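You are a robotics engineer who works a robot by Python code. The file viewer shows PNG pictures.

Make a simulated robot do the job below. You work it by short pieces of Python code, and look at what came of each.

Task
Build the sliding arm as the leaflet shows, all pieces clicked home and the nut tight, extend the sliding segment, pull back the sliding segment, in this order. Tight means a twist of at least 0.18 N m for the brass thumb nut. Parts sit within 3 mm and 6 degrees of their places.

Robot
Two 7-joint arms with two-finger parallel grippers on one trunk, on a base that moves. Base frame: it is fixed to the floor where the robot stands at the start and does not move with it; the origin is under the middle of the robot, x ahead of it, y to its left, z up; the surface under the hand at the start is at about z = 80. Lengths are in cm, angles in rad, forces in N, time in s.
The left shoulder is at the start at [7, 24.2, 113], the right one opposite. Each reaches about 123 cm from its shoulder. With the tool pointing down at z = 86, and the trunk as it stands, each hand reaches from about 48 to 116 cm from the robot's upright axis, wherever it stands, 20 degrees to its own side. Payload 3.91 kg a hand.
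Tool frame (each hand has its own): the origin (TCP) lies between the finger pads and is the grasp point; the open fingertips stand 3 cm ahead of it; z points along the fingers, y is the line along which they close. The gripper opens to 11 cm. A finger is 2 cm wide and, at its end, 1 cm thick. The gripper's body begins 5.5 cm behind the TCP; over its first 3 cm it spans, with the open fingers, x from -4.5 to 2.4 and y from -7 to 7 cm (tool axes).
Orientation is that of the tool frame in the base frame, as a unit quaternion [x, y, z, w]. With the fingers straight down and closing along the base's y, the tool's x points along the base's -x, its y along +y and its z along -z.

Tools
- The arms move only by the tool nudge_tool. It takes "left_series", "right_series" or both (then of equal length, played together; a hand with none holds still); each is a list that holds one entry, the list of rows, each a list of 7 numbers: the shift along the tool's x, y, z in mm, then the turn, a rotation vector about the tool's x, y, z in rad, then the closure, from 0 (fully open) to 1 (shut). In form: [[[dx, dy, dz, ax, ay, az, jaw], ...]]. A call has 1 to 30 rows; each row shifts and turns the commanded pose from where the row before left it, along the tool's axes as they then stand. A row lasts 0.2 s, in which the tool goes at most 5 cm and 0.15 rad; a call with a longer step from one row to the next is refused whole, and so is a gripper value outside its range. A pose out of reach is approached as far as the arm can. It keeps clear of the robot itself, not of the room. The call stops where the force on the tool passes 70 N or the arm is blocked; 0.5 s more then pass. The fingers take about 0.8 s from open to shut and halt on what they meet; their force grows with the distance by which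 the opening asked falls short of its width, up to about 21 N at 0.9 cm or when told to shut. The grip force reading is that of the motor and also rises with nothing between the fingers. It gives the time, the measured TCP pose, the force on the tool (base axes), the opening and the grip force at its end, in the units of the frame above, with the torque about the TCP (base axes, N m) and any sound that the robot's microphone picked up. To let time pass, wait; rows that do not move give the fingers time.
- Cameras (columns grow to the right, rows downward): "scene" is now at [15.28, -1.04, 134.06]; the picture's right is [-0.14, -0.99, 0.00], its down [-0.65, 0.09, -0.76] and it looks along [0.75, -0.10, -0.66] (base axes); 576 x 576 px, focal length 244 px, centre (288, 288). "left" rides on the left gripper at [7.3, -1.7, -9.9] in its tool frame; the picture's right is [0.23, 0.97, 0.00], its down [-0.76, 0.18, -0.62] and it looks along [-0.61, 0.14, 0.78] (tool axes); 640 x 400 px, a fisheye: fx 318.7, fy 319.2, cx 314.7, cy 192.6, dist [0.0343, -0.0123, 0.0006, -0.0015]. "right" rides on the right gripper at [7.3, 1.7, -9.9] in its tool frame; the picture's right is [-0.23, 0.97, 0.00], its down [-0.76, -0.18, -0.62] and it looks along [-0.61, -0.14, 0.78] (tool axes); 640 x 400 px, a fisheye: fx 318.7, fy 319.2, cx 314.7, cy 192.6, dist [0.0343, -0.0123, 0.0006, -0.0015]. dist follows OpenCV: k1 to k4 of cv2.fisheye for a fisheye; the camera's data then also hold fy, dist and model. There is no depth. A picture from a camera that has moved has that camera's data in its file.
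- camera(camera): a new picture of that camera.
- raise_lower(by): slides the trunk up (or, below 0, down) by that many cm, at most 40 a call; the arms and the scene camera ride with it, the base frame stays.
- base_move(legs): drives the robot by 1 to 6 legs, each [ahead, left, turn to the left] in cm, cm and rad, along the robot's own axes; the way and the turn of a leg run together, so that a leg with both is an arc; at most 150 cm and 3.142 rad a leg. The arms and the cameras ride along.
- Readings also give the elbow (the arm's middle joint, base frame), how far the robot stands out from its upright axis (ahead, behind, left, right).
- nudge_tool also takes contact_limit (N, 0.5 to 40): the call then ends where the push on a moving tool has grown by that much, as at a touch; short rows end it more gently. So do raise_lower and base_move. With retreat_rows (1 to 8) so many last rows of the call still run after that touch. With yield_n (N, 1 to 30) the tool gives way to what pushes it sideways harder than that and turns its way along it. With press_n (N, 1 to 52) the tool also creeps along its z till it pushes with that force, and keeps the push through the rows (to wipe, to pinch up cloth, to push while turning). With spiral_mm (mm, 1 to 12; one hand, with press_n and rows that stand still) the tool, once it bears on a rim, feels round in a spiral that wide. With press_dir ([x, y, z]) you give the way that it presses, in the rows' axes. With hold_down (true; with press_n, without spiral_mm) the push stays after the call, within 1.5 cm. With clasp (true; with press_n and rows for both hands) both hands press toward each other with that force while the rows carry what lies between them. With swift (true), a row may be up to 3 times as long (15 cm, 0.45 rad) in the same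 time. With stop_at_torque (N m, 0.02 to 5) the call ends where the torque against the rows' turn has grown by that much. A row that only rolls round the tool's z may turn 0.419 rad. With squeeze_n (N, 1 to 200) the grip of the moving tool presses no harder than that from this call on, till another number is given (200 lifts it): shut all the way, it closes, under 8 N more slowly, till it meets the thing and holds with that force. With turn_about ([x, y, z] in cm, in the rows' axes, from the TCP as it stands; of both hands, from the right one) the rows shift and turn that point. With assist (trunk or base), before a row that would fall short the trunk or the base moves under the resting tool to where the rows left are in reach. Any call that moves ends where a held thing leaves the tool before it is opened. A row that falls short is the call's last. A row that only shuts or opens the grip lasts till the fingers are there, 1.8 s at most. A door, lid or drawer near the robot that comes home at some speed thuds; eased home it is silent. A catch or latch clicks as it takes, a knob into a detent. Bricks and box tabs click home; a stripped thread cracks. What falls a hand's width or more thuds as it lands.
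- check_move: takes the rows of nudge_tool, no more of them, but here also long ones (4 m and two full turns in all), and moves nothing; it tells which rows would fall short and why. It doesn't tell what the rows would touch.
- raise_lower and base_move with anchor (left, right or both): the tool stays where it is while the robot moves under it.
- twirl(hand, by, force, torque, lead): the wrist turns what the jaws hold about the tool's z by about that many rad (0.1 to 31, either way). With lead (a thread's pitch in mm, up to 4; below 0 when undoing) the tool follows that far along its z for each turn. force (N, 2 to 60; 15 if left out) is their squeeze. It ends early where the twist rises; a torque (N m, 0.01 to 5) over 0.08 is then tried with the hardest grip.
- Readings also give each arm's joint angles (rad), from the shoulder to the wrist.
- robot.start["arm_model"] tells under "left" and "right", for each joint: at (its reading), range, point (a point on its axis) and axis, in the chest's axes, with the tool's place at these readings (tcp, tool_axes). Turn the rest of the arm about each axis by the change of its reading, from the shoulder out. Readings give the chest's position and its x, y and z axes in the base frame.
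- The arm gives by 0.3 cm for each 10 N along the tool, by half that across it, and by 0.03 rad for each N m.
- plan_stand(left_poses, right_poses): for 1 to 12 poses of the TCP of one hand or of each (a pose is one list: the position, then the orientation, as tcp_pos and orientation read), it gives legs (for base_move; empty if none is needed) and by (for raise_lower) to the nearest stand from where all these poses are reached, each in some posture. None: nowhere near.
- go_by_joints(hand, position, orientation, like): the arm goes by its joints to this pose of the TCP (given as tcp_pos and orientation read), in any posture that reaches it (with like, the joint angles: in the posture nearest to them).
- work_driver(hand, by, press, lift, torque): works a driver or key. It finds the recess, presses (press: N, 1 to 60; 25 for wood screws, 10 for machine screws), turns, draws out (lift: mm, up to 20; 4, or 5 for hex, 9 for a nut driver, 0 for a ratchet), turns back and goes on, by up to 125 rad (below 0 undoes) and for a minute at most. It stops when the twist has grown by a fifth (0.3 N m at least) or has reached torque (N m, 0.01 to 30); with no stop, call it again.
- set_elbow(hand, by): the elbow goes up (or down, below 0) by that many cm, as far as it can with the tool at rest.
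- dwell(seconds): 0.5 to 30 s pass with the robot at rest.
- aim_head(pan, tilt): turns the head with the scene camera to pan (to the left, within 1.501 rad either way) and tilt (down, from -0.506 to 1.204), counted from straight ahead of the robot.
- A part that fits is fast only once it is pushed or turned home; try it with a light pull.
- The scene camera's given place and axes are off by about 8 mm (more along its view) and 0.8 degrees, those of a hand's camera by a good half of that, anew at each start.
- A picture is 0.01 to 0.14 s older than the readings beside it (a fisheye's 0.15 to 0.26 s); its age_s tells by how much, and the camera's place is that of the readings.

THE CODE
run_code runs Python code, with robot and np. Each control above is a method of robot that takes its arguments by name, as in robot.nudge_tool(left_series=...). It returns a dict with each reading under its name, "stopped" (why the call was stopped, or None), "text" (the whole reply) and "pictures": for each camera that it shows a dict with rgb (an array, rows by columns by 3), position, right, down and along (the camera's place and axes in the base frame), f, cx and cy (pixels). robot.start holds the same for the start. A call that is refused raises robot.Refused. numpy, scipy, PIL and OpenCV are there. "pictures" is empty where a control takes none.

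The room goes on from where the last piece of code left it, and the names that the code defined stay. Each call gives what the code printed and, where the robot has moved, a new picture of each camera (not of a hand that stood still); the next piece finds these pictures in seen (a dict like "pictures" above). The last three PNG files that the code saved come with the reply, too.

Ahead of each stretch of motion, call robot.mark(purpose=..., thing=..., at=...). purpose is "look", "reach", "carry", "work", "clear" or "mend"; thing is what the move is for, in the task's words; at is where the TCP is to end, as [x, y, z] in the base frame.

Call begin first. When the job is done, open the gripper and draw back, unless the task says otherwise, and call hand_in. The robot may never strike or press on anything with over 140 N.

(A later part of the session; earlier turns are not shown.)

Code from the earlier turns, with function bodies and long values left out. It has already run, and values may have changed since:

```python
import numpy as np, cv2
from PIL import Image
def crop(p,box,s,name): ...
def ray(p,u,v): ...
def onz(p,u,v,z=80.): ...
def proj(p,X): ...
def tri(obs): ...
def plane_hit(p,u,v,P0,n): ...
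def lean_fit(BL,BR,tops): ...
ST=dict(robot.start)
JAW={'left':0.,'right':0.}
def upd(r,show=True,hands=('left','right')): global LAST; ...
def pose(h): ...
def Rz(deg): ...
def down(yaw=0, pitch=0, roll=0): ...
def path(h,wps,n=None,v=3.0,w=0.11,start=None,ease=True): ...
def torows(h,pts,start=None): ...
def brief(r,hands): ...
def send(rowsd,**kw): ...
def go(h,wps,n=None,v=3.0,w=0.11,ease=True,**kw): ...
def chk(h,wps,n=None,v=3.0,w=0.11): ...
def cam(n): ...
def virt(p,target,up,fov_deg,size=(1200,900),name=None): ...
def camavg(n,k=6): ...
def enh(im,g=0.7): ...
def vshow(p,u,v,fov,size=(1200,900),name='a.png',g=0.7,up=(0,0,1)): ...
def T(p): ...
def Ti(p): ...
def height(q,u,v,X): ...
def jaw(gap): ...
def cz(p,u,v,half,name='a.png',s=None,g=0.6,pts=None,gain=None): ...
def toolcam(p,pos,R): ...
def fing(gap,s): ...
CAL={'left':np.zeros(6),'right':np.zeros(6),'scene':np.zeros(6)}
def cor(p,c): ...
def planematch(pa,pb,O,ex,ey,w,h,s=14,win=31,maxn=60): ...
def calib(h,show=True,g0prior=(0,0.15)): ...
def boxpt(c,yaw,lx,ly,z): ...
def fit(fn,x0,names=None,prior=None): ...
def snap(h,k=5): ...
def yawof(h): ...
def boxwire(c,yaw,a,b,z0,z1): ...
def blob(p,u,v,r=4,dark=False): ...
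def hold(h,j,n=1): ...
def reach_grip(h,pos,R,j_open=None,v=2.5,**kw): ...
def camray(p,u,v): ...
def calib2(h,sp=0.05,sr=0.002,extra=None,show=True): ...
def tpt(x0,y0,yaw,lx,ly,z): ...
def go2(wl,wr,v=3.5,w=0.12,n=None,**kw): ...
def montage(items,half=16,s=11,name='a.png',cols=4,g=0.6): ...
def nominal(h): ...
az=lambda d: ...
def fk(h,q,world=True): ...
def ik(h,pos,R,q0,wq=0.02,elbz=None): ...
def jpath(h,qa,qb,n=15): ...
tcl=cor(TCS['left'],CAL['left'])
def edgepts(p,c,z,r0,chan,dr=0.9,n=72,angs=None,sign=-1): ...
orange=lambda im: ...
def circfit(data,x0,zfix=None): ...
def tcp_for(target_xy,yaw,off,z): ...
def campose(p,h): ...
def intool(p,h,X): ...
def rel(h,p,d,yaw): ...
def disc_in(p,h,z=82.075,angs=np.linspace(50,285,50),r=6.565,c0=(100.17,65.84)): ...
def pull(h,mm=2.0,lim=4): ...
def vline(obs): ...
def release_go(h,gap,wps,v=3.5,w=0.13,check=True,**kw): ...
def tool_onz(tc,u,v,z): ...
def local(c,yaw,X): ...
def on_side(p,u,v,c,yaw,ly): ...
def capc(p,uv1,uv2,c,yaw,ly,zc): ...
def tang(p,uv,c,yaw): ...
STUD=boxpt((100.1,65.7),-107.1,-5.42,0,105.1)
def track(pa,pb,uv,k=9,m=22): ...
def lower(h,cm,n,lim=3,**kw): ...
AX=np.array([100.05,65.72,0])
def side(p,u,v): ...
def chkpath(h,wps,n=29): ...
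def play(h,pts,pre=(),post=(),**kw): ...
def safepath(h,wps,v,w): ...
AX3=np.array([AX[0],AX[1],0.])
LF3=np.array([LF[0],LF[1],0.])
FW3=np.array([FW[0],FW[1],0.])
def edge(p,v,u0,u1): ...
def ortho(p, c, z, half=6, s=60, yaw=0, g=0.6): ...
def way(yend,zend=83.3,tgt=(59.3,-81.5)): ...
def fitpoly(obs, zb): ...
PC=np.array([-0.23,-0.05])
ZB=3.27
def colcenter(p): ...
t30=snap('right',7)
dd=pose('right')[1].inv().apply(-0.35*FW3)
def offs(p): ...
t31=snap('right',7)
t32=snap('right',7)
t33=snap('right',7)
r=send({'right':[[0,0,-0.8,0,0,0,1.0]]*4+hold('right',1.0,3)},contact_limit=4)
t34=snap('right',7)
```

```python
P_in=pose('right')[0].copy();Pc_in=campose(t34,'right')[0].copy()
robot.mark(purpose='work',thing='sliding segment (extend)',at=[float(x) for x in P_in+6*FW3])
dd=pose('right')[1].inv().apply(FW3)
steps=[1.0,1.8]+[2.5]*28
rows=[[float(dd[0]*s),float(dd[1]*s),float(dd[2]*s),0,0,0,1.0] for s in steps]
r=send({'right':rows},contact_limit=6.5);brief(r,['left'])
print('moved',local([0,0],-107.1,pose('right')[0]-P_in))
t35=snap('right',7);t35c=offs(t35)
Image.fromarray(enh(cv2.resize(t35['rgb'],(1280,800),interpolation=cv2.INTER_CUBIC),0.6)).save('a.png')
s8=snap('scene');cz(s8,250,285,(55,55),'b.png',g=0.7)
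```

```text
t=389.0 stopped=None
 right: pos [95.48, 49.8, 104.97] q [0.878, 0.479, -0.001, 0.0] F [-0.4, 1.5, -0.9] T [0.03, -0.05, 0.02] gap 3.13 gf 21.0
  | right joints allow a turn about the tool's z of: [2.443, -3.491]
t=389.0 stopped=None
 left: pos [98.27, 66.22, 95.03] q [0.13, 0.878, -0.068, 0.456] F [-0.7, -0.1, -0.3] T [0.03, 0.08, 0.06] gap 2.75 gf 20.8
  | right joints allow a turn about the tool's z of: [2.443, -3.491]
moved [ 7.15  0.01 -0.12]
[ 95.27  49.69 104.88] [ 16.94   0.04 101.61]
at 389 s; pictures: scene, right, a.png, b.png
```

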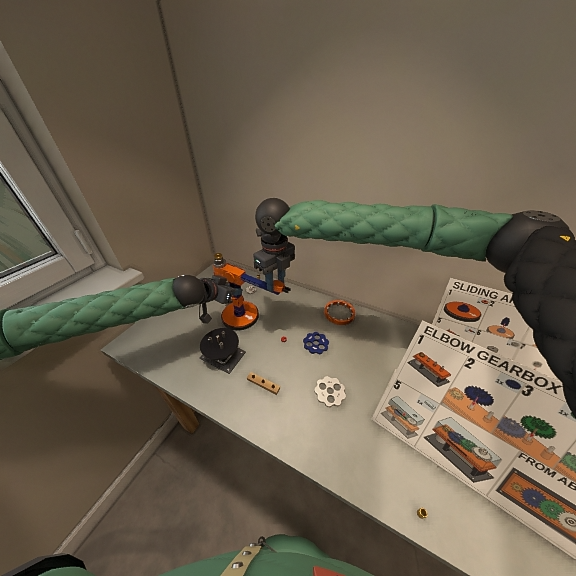

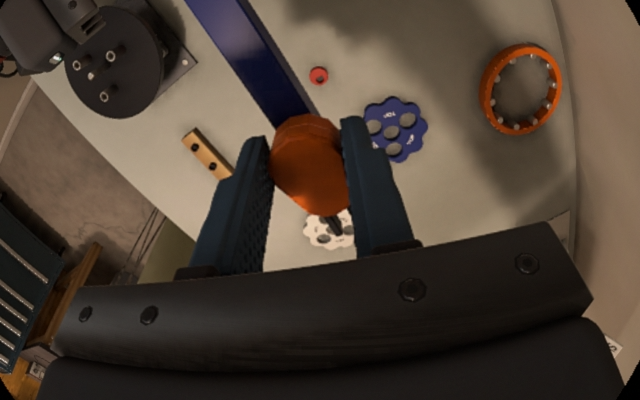

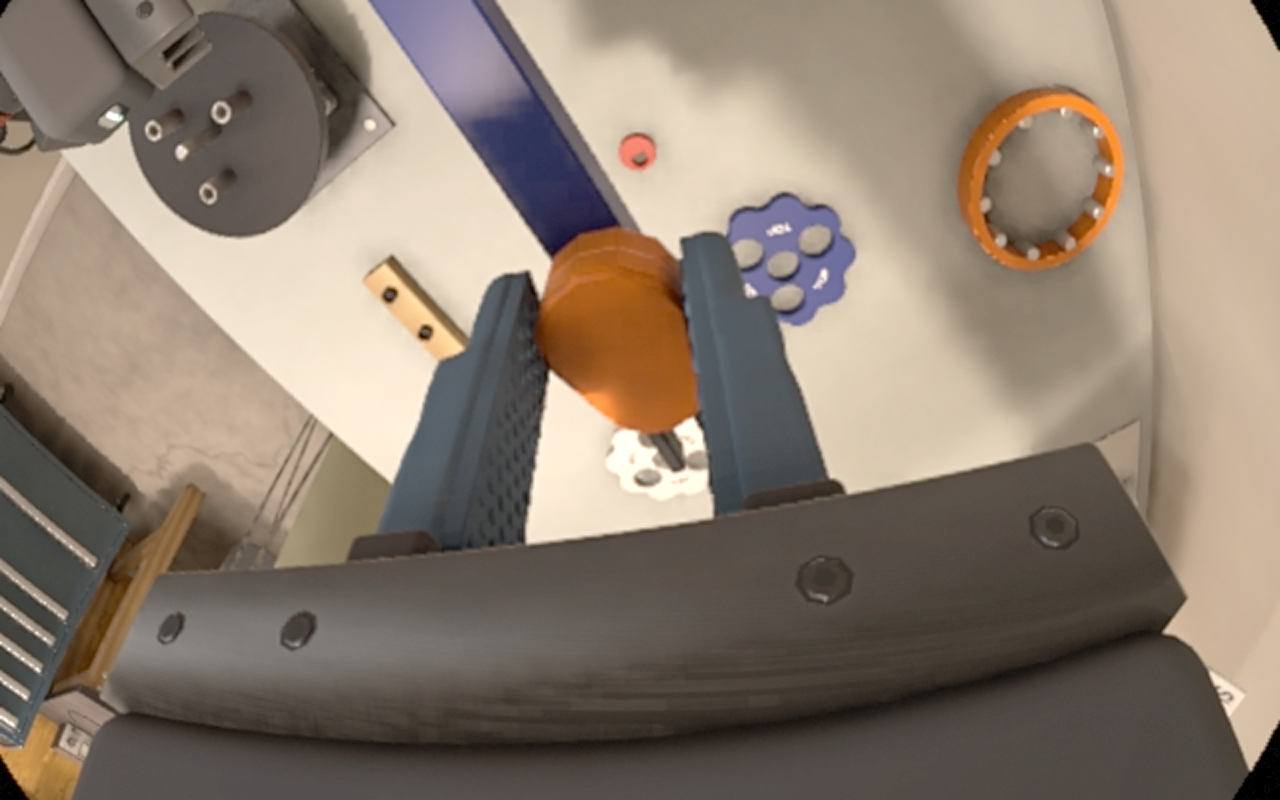

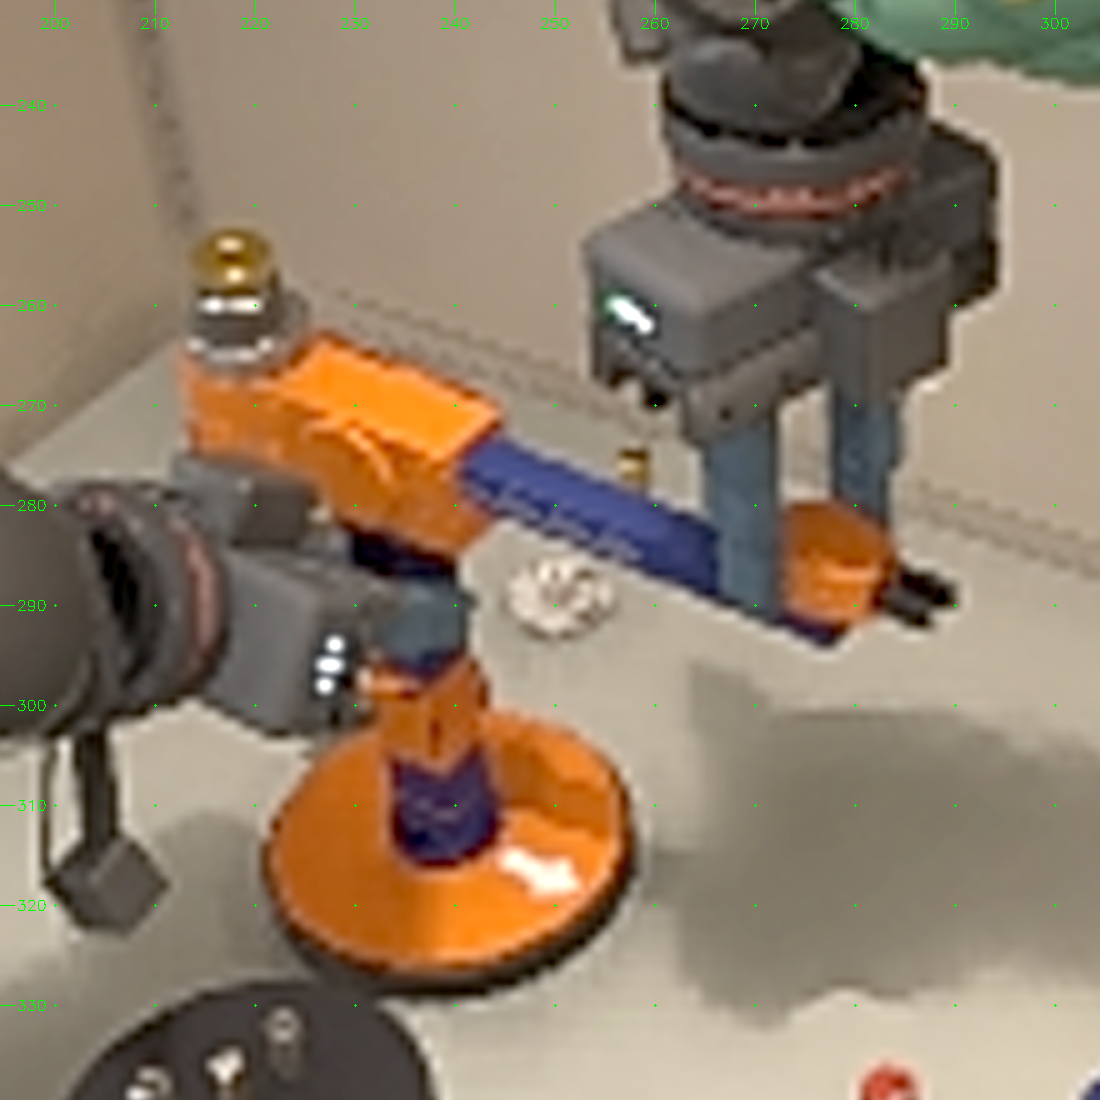

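```python
robot.mark(purpose='work',thing='sliding segment (extend)',at=[float(x) for x in P_in+8.5*FW3])
dd=pose('right')[1].inv().apply(FW3)
rows=[[float(dd[0]*s),float(dd[1]*s),float(dd[2]*s),0,0,0,1.0] for s in [1.5]+[2.0]*11]
r=send({'right':rows},contact_limit=5.5);brief(r,['left'])
print('moved',local([0,0],-107.1,pose('right')[0]-P_in))
t36=snap('right',7);t36c=offs(t36)
s9=snap('scene');cz(s9,255,285,(55,55),'b.png',g=0.7)
montage([(t35,308,120),(t36,308,120)],half=16,s=11,cols=2,name='a.png',g=0.6)
```

```text
t=390.3 stopped=stopped in row 4 (right hand): the force on the tool changed by as much as was asked; the commanded pose now lies on the row's line, as far along as the tool got
 right: pos [95.32, 49.43, 104.98] q [0.878, 0.479, 0.0, 0.0] F [0.5, 2.3, -0.5] T [0.06, -0.04, 0.02] gap 3.13 gf 20.7
  | right joints allow a turn about the tool's z of: [2.443, -3.491]
  | stopped in row 4 (right hand): the force on the tool changed by as much as was asked; the commanded pose now lies on the row's line, as far along as the tool got
t=390.3 stopped=stopped in row 4 (right hand): the force on the tool changed by as much as was asked; the commanded pose now lies on the row's line, as far along as the tool got
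 left: pos [98.26, 66.2, 95.03] q [0.133, 0.877, -0.069, 0.456] F [0.3, -0.4, -0.1] T [0.07, 0.02, 0.03] gap 2.75 gf 20.8
  | right joints allow a turn about the tool's z of: [2.443, -3.491]
  | stopped in row 4 (right hand): the force on the tool changed by as much as was asked; the commanded pose now lies on the row's line, as far along as the tool got
moved [ 7.55 -0.03 -0.11]
[ 95.41  49.39 104.93] [ 17.18   0.25 101.66]
at 390 s; pictures: scene, b.png, a.png
```

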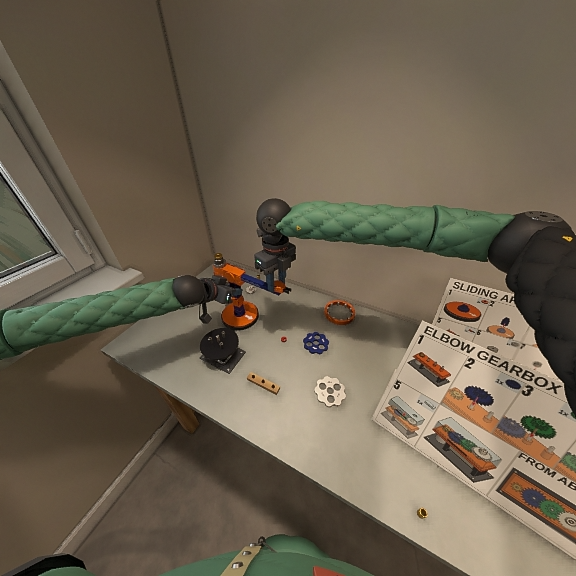

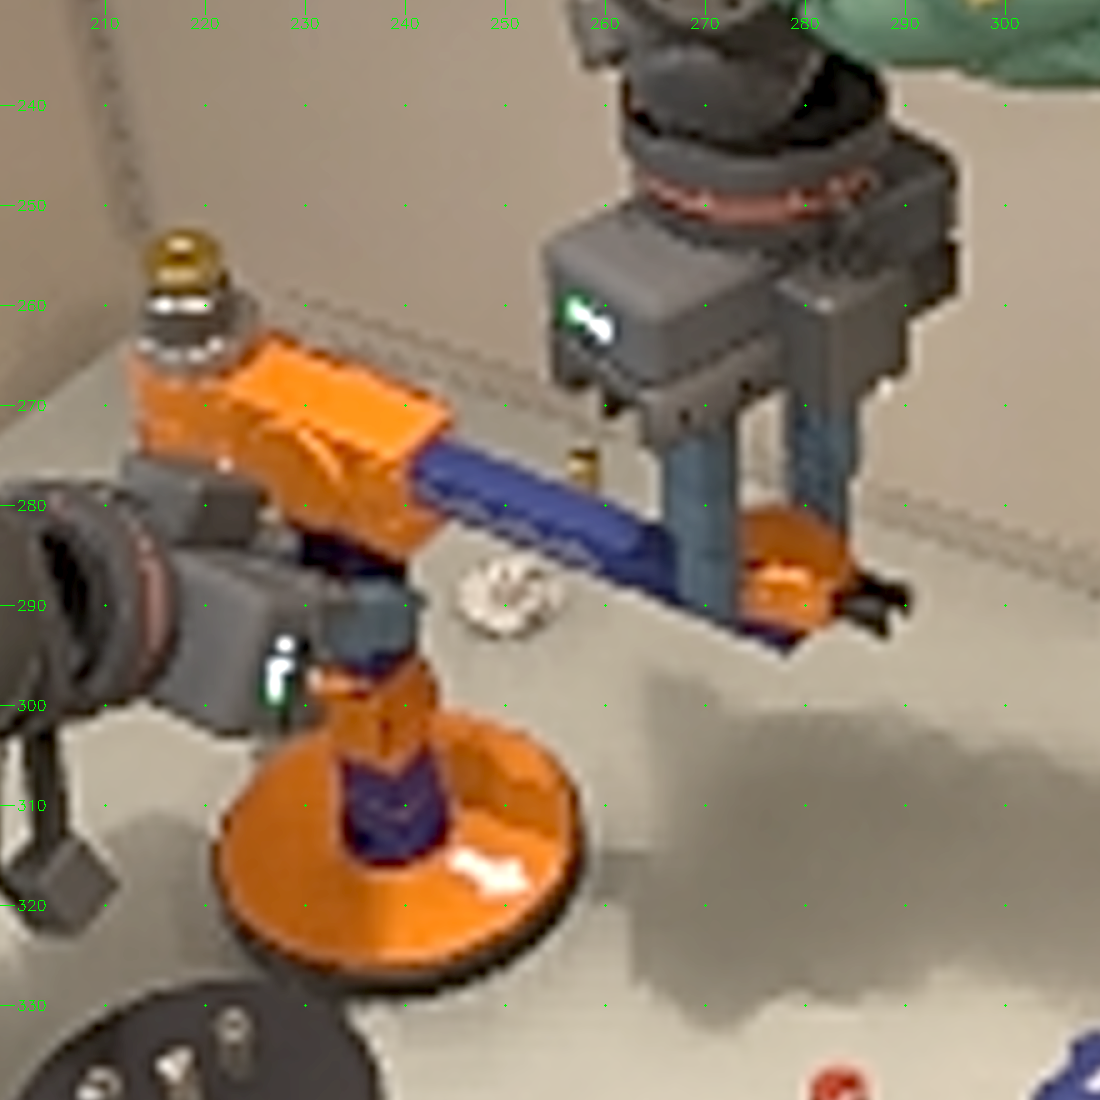

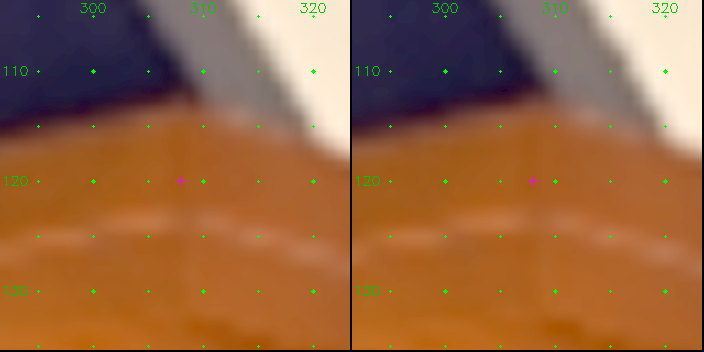

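```python
dd=pose('right')[1].inv().apply(FW3)
rows=[[float(dd[0]*s),float(dd[1]*s),float(dd[2]*s),0,0,0,1.0] for s in [1.0]*14]
r=send({'right':rows},contact_limit=7.5);brief(r,['left'])
print('moved',local([0,0],-107.1,pose('right')[0]-P_in))
t37=snap('right',7);t37c=offs(t37)
print(blob(t35,318.5,76,6,True),blob(t36,318.5,74,6,True),blob(t37,318.5,74,6,True))
montage([(t35,318,76),(t36,318,76),(t37,318,76)],half=16,s=11,cols=3,name='a.png',g=0.6)
```

```text
t=391.7 stopped=stopped in row 4 (right hand): the force on the tool changed by as much as was asked; the commanded pose now lies on the row's line, as far along as the tool got
 right: pos [95.34, 49.38, 104.94] q [0.877, 0.48, 0.001, -0.003] F [-0.7, 2.9, -1.2] T [0.04, 0.03, 0.0] gap 3.13 gf 20.6
  | right joints allow a turn about the tool's z of: [2.443, -3.491]
  | stopped in row 4 (right hand): the force on the tool changed by as much as was asked; the commanded pose now lies on the row's line, as far along as the tool got
t=391.7 stopped=stopped in row 4 (right hand): the force on the tool changed by as much as was asked; the commanded pose now lies on the row's line, as far along as the tool got
 left: pos [98.26, 66.18, 95.03] q [0.131, 0.878, -0.066, 0.455] F [-1.5, 0.9, 0.0] T [-0.01, 0.03, 0.01] gap 2.75 gf 20.8
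  | right joints allow a turn about the tool's z of: [2.443, -3.491]
  | stopped in row 4 (right hand): the force on the tool changed by as much as was asked; the commanded pose now lies on the row's line, as far along as the tool got
moved [ 7.59  0.   -0.15]
[ 95.39  49.49 104.81] [ 17.07   0.21 101.54]
(np.float64(319.73649289099524), np.float64(80.92985781990521)) (np.float64(317.7953091684435), np.float64(77.52793176972281)) (np.float64(317.8006509357201), np.float64(78.29698942229454))
at 392 s; pictures: scene, a.png
```

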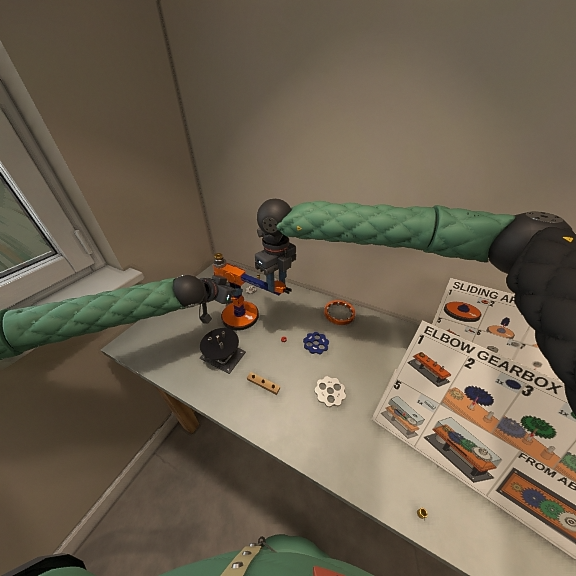

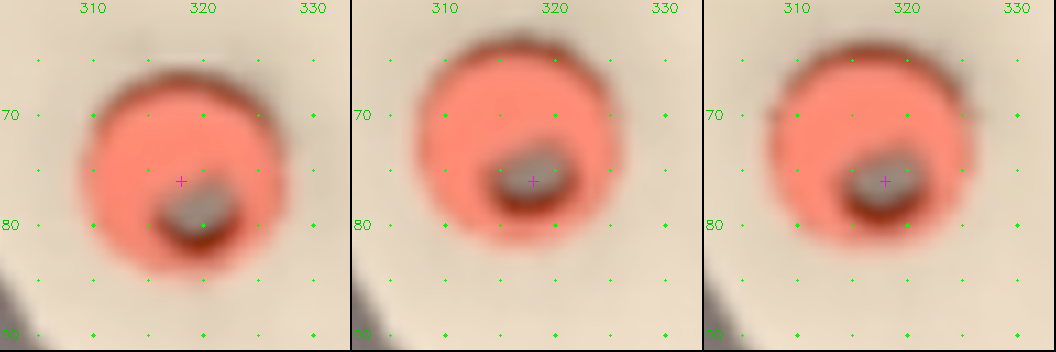

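```python
robot.mark(purpose='work',thing='sliding segment (pull back)',at=[float(x) for x in P_in])
dd=pose('right')[1].inv().apply(-FW3)
steps=[1.5,2.5,3.2]+[3.6]*16+[3.0,2.5,2.0,1.6]+[1.3]*7;print(len(steps),sum(steps))
rows=[[float(dd[0]*s),float(dd[1]*s),float(dd[2]*s),0,0,0,1.0] for s in steps]
r=send({'right':rows},contact_limit=9.5);brief(r,['left'])
print('from start',local([0,0],-107.1,pose('right')[0]-P_in))
t38=snap('right',7);t38c=offs(t38)
montage([(t31,205,62),(t34,205,62),(t38,205,62),(t31,308,120),(t34,308,120),(t38,308,120)],half=16,s=12,cols=3,name='a.png',g=0.6)
```

```text
30 83.0
t=397.9 stopped=stopped in row 29 (right hand): the force on the tool changed by as much as was asked; the commanded pose now lies on the row's line, as far along as the tool got
 right: pos [97.54, 56.72, 105.05] q [0.878, 0.479, -0.003, 0.001] F [-1.6, -1.8, 1.8] T [-0.11, 0.01, -0.04] gap 3.13 gf 21.1
  | right joints allow a turn about the tool's z of: [2.443, -3.491]
  | stopped in row 29 (right hand): the force on the tool changed by as much as was asked; the commanded pose now lies on the row's line, as far along as the tool got
t=397.9 stopped=stopped in row 29 (right hand): the force on the tool changed by as much as was asked; the commanded pose now lies on the row's line, as far along as the tool got
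 left: pos [98.28, 66.25, 95.03] q [0.13, 0.878, -0.069, 0.455] F [-1.2, -0.8, -0.5] T [0.07, -0.04, 0.0] gap 2.75 gf 20.5
  | right joints allow a turn about the tool's z of: [2.443, -3.491]
  | stopped in row 29 (right hand): the force on the tool changed by as much as was asked; the commanded pose now lies on the row's line, as far along as the tool got
from start [-0.07 -0.05 -0.04]
[ 97.47  56.76 104.88] [  9.54   0.05 101.61]
at 398 s; pictures: scene, right, a.png
```

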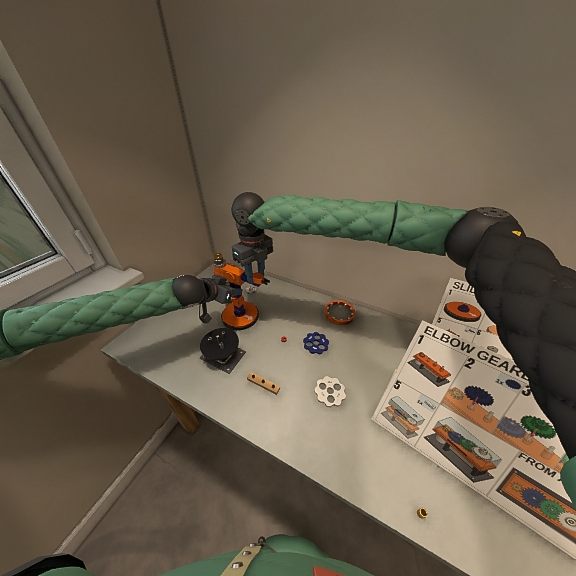

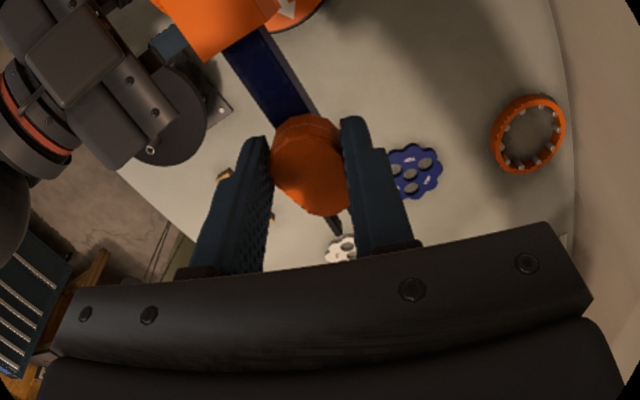

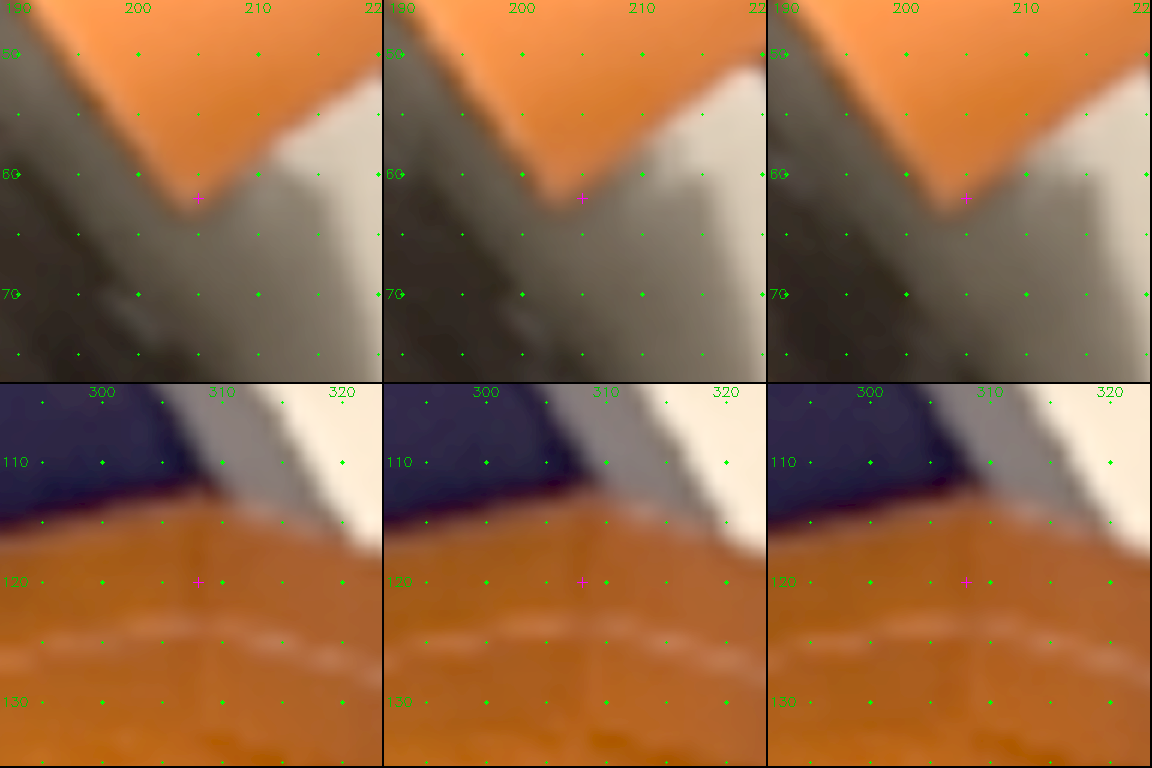

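```python
pl,Rl=pose('left');pr,Rr0=pose('right')
EL=AX3-14.5*LF3+0.5*FW3+[0,0,107.5];REL=down(-17.1,70)
for nm,X in [('nut',np.r_[STUD[:2],105]),('piece',AX3+9.5*FW3+[0,0,102]),('tip',AX3+14*FW3+[0,0,102]),('col',AX3+[0,0,97])]:
    print(nm,proj(tcl,REL.inv().apply(X-EL)))
jo=jaw(5.6)
wl=[(pl-Rl.apply([0,0,5.5]),Rl,jo),(EL,REL,jo)]
ER=np.array([90.,42.,119.]);wr=[(pr+[0,0,5.5],Rr0,jo),(ER,Rr0,jo)]
JAW['left']=JAW['right']=jo
n=11
rl=hold('left',jo,1)+torows('left',path('left',wl,n));rr_=hold('right',jo,1)+torows('right',path('right',wr,n))
JAW['left']=JAW['right']=1.0
print(np.round(np.linalg.norm(np.array(rl)[:,:3],axis=1)),np.round(np.linalg.norm(np.array(rr_)[:,:3],axis=1)))
print(robot.check_move(left_series=[rl],right_series=[rr_])['text'])
```

```text
nut [375.52 123.19]
piece [208.36  53.42]
tip [158.83  47.46]
col [334.72  15.98]
[ 0.  7. 15. 19. 19. 19. 19. 19. 20. 20. 15.  7.] [ 0. 10. 22. 23. 18. 20. 24. 28. 32. 36. 29. 14.]
every row is in reach
at 398 s; pictures: scene
```

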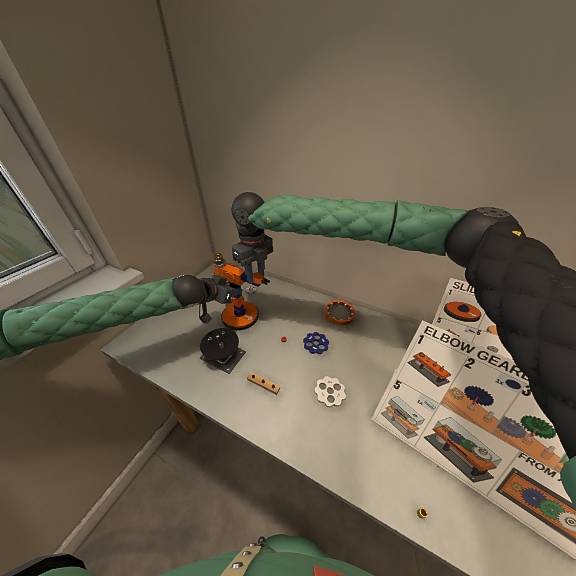

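```python
print(ST['left_elbow'],T(ST['left_elbow']),ST['left_joint angles'],ST['right_elbow'])
```

```text
[45.89, 103.92, 112.77] [ 22.7  111.31 112.77] [0.986, 1.091, -1.306, 2.075, 0.525, -0.702, 0.876] [90.71, 6.47, 126.53]
at 398 s; pictures: none, as the robot has not moved
```

```python
q0=np.array(ST['left_joint angles']);P,_=fk('left',q0);print(T(P[3]),T(P[5]),T(P[1]))
def pred(E,R_):
    q=q0.copy();out=[]
    JAW['left']=jo
    for p_,Q,_ in path('left',[(pl-Rl.apply([0,0,5.5]),Rl,jo),(E,R_,jo)],6):
        q,e,P=ik('left',p_,Q,q);out.append(T(P[3]))
    JAW['left']=1.0
    return np.round(out[-1],1),round(max(o[1] for o in out),1),round(e,2)
for back,fw,z,yaw,pit in [(14.5,0.5,107.5,-17.1,70),(12,0.5,106,-17.1,65),(9.5,-5.4,103,-17,65),(13,3,107,-10,65),(13,6,107,0,65),(13,8,107,10,65),(12,8,107,15,62)]:
    E=AX3-back*LF3+fw*FW3+[0,0,z];R_=down(yaw,pit)
    print(back,fw,z,yaw,pit,pred(E,R_),[np.round(proj(tcl,R_.inv().apply(X-E))) for X in (np.r_[STUD[:2],105],AX3+9.5*FW3+[0,0,102])])
Image.fromarray(enh(cv2.resize(s9['rgb'][100:480,0:300],(900,1140),interpolation=cv2.INTER_CUBIC),0.7)).save('a.png')
```

```text
[ 22.84 111.78 112.79] [ 65.66  86.63 106.56] [ 16.96  59.98 127.62]
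14.5 0.5 107.5 -17.1 70 (array([  8.7, 113. , 120.1]), np.float64(113.1), np.float64(0.0)) [array([376., 123.]), array([208.,  53.])]
12 0.5 106 -17.1 65 (array([ 11.9, 113.2, 118.8]), np.float64(113.2), np.float64(0.0)) [array([375., 158.]), array([195.,  84.])]
9.5 -5.4 103 -17 65 (array([ 12.3, 113.2, 118.4]), np.float64(113.2), np.float64(0.0)) [array([296., 188.]), array([107., 113.])]
13 3 107 -10 65 (array([ 13.5, 113.1, 117.5]), np.float64(113.1), np.float64(0.0)) [array([381., 145.]), array([210.,  73.])]
13 6 107 0 65 (array([ 18.2, 112.4, 114. ]), np.float64(112.7), np.float64(0.0)) [array([378., 144.]), array([219.,  73.])]
13 8 107 10 65 (array([ 23.1, 111.1, 110.7]), np.float64(112.6), np.float64(0.0)) [array([362., 140.]), array([216.,  72.])]
12 8 107 15 62 (array([ 26.2, 110.5, 110.2]), np.float64(112.7), np.float64(0.0)) [array([351., 147.]), array([206.,  76.])]
at 398 s; pictures: a.png
```

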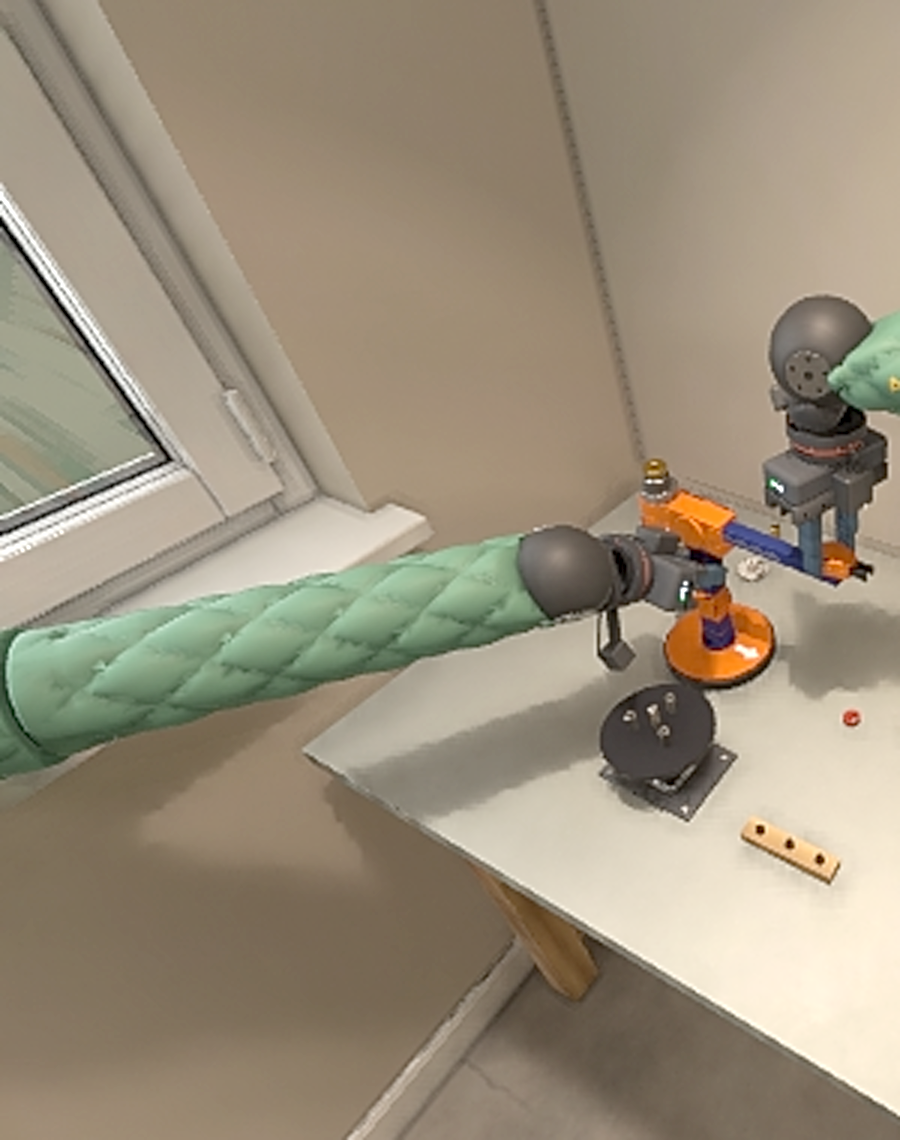

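```python
robot.mark(purpose='clear',thing='sliding arm',at=[float(x) for x in ER])
r=send({'left':rl,'right':rr_});print(ST['left_elbow'],T(ST['left_elbow']),ST['right_elbow'])
l37=snap('left',9);l37c=cor(l37,CAL['left']);s10=snap('scene',9)
cz(l37,290,80,(150,78),'a.png',g=0.6)
cz(s10,243,288,(48,48),'b.png',g=0.7)
cz(l37,376,115,(28,28),'c.png',g=0.6)
```

```text
t=402.0 stopped=None
 left: pos [86.18, 69.47, 107.37] q [0.12, 0.81, -0.085, 0.568] F [0.3, 0.5, 0.0] T [0.01, 0.01, -0.01] gap 5.53 gf 0.0
 right: pos [90.1, 41.98, 119.01] q [0.878, 0.479, 0.0, 0.001] F [0.3, 0.2, 0.5] T [-0.03, 0.02, 0.02] gap 5.53 gf 0.0
  | left joints allow a turn about the tool's z of: [4.712, -3.491]
  | right joints allow a turn about the tool's z of: [2.443, -3.491]
[32.33, 108.27, 120.21] [  8.52 112.67 120.21] [88.21, -8.23, 133.09]
at 402 s; pictures: scene, right, left, a.png, b.png, c.png
```

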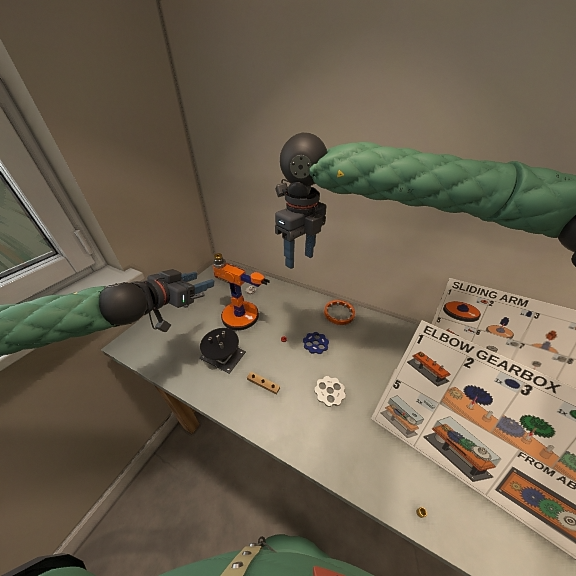

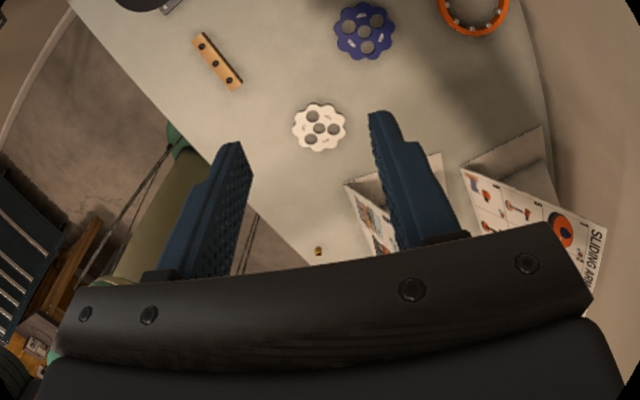

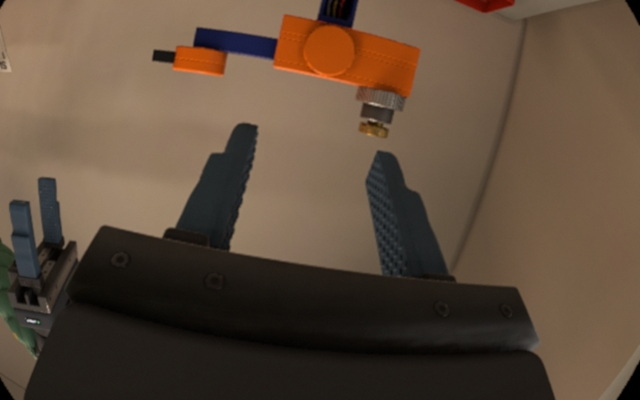

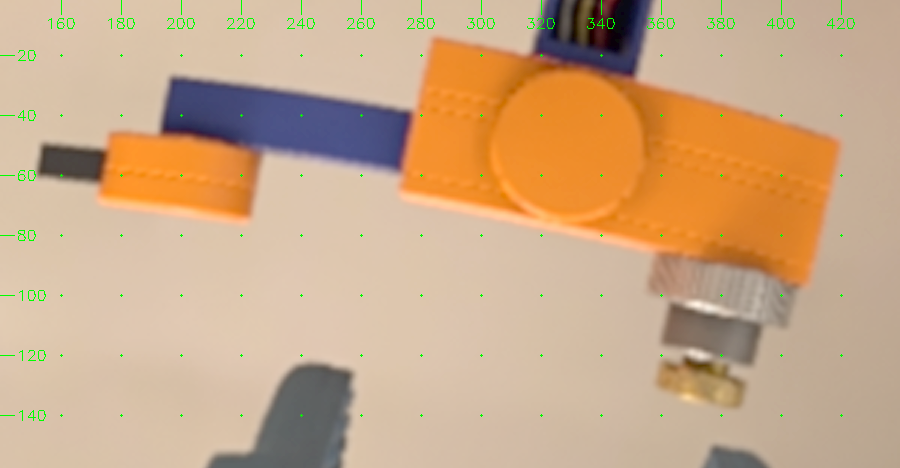

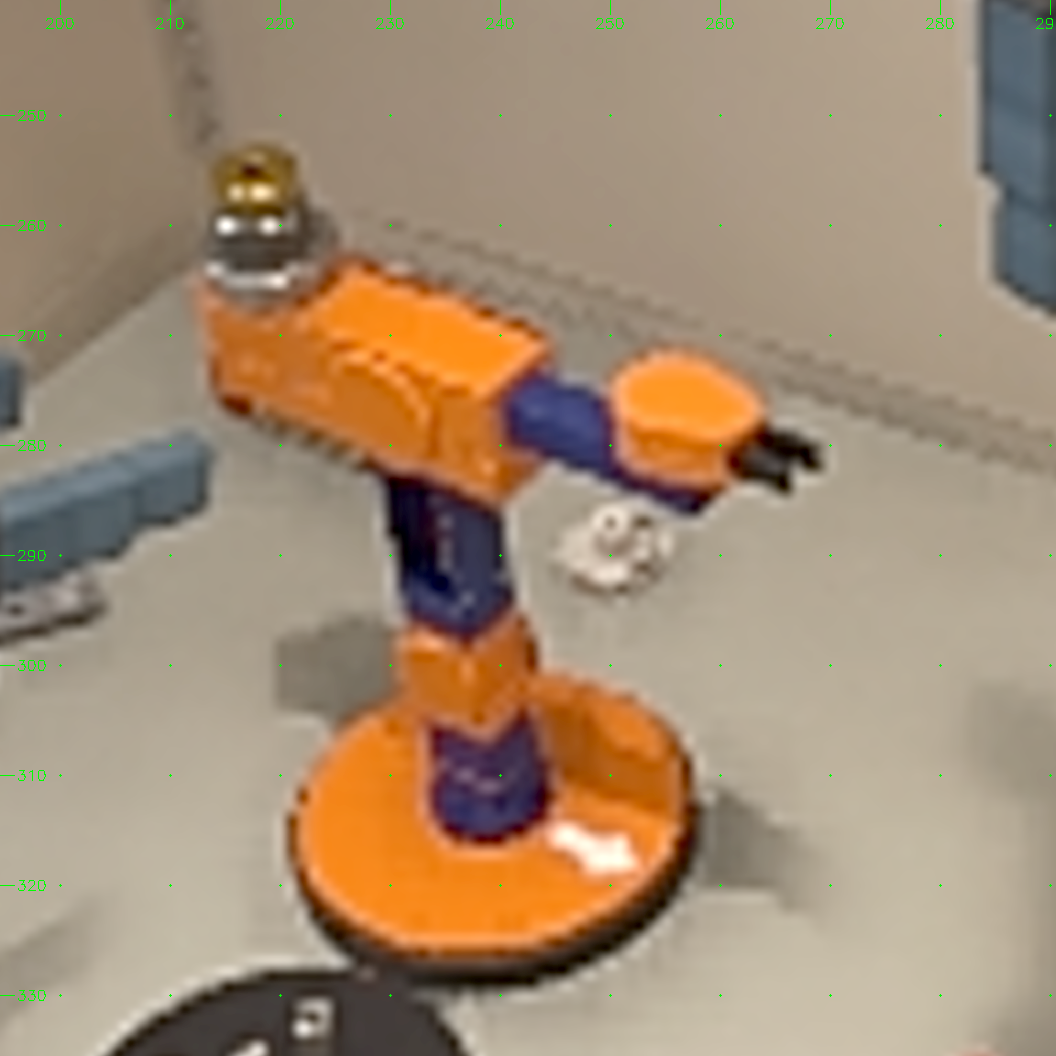

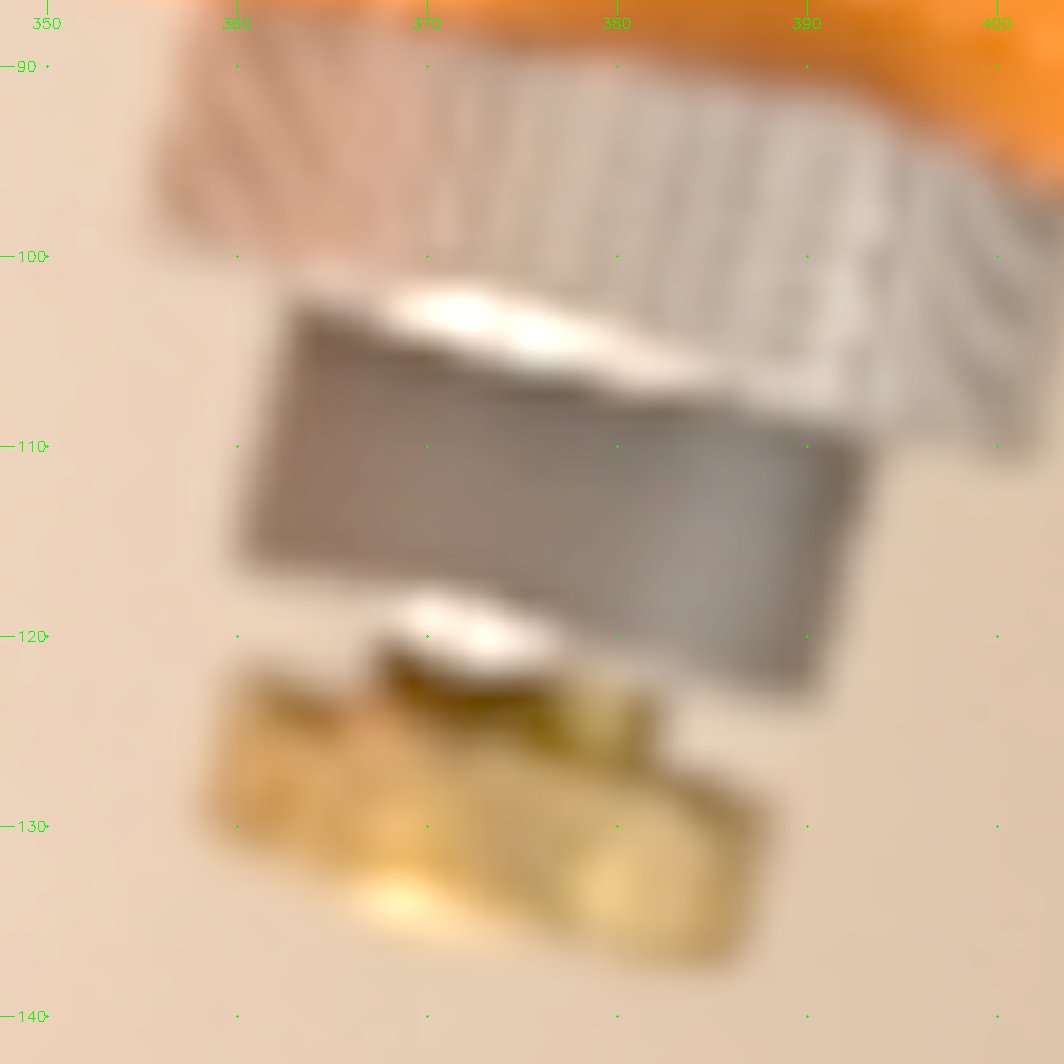

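```python
for nm,u,v,lat in [('tip bottom',196.3,27.2,-0.87),('sleeve bottom front',283.5,14.5,-1.5),('sleeve top front',273,65.5,-1.5),('piece rear top',223,74,0),('piece front top',172,68.5,0),('piece front bottom',175.5,46,0),('weight top',360,116.5,0),('nut head bottom',360,121.3,0),('nut top',358.2,130.3,0)]:
    print(nm,local(AX[:2],-107.1,plane_hit(l37c,u,v,AX3+lat*LF3,LF3)))
montage([(l37,205,50),(l37,376,122)],half=36,s=9,cols=2,name='a.png',g=0.7)
```

```text
tip bottom [10.69 -0.87 99.93]
sleeve bottom front [ 3.98 -1.5  97.99]
sleeve top front [  3.94  -1.5  102.07]
piece rear top [  7.96  -0.   103.37]
piece front top [ 12.45  -0.   103.51]
piece front bottom [ 12.48   0.   101.59]
weight top [ -3.91  -0.   104.62]
nut head bottom [ -4.01   0.   105.01]
nut top [ -4.04   0.   105.8 ]
at 402 s; pictures: a.png
```

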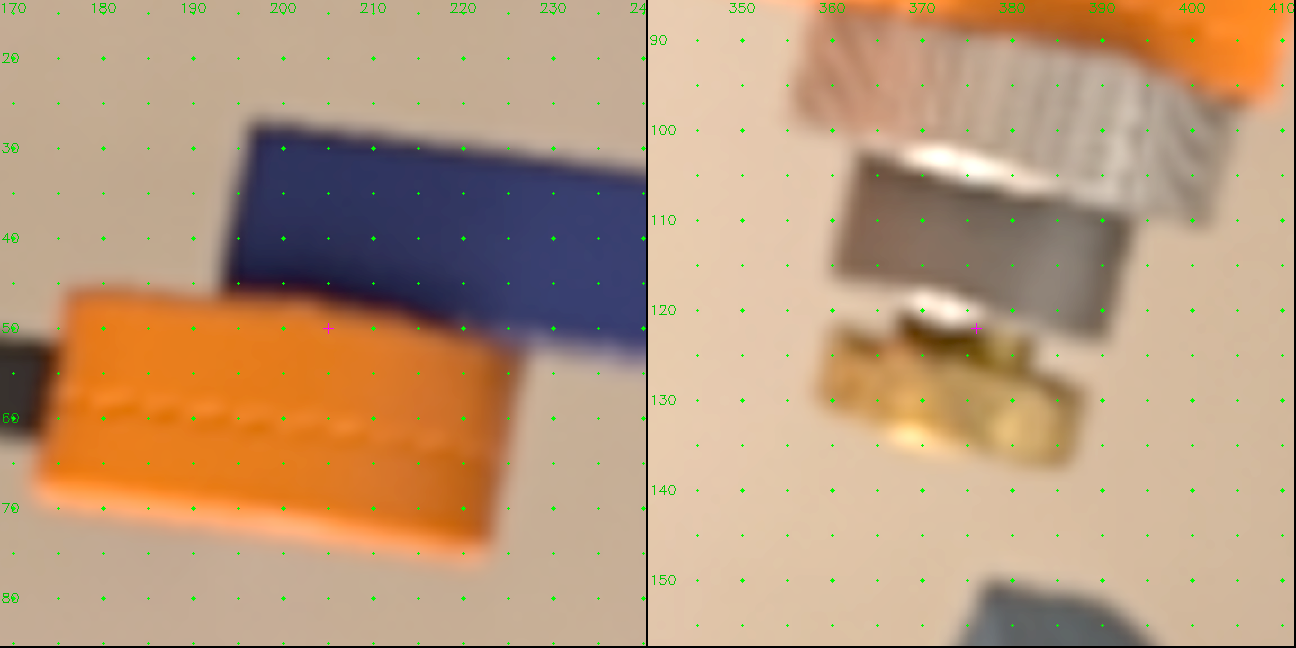

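Request:
hand_in()

```text
Handed in.
```

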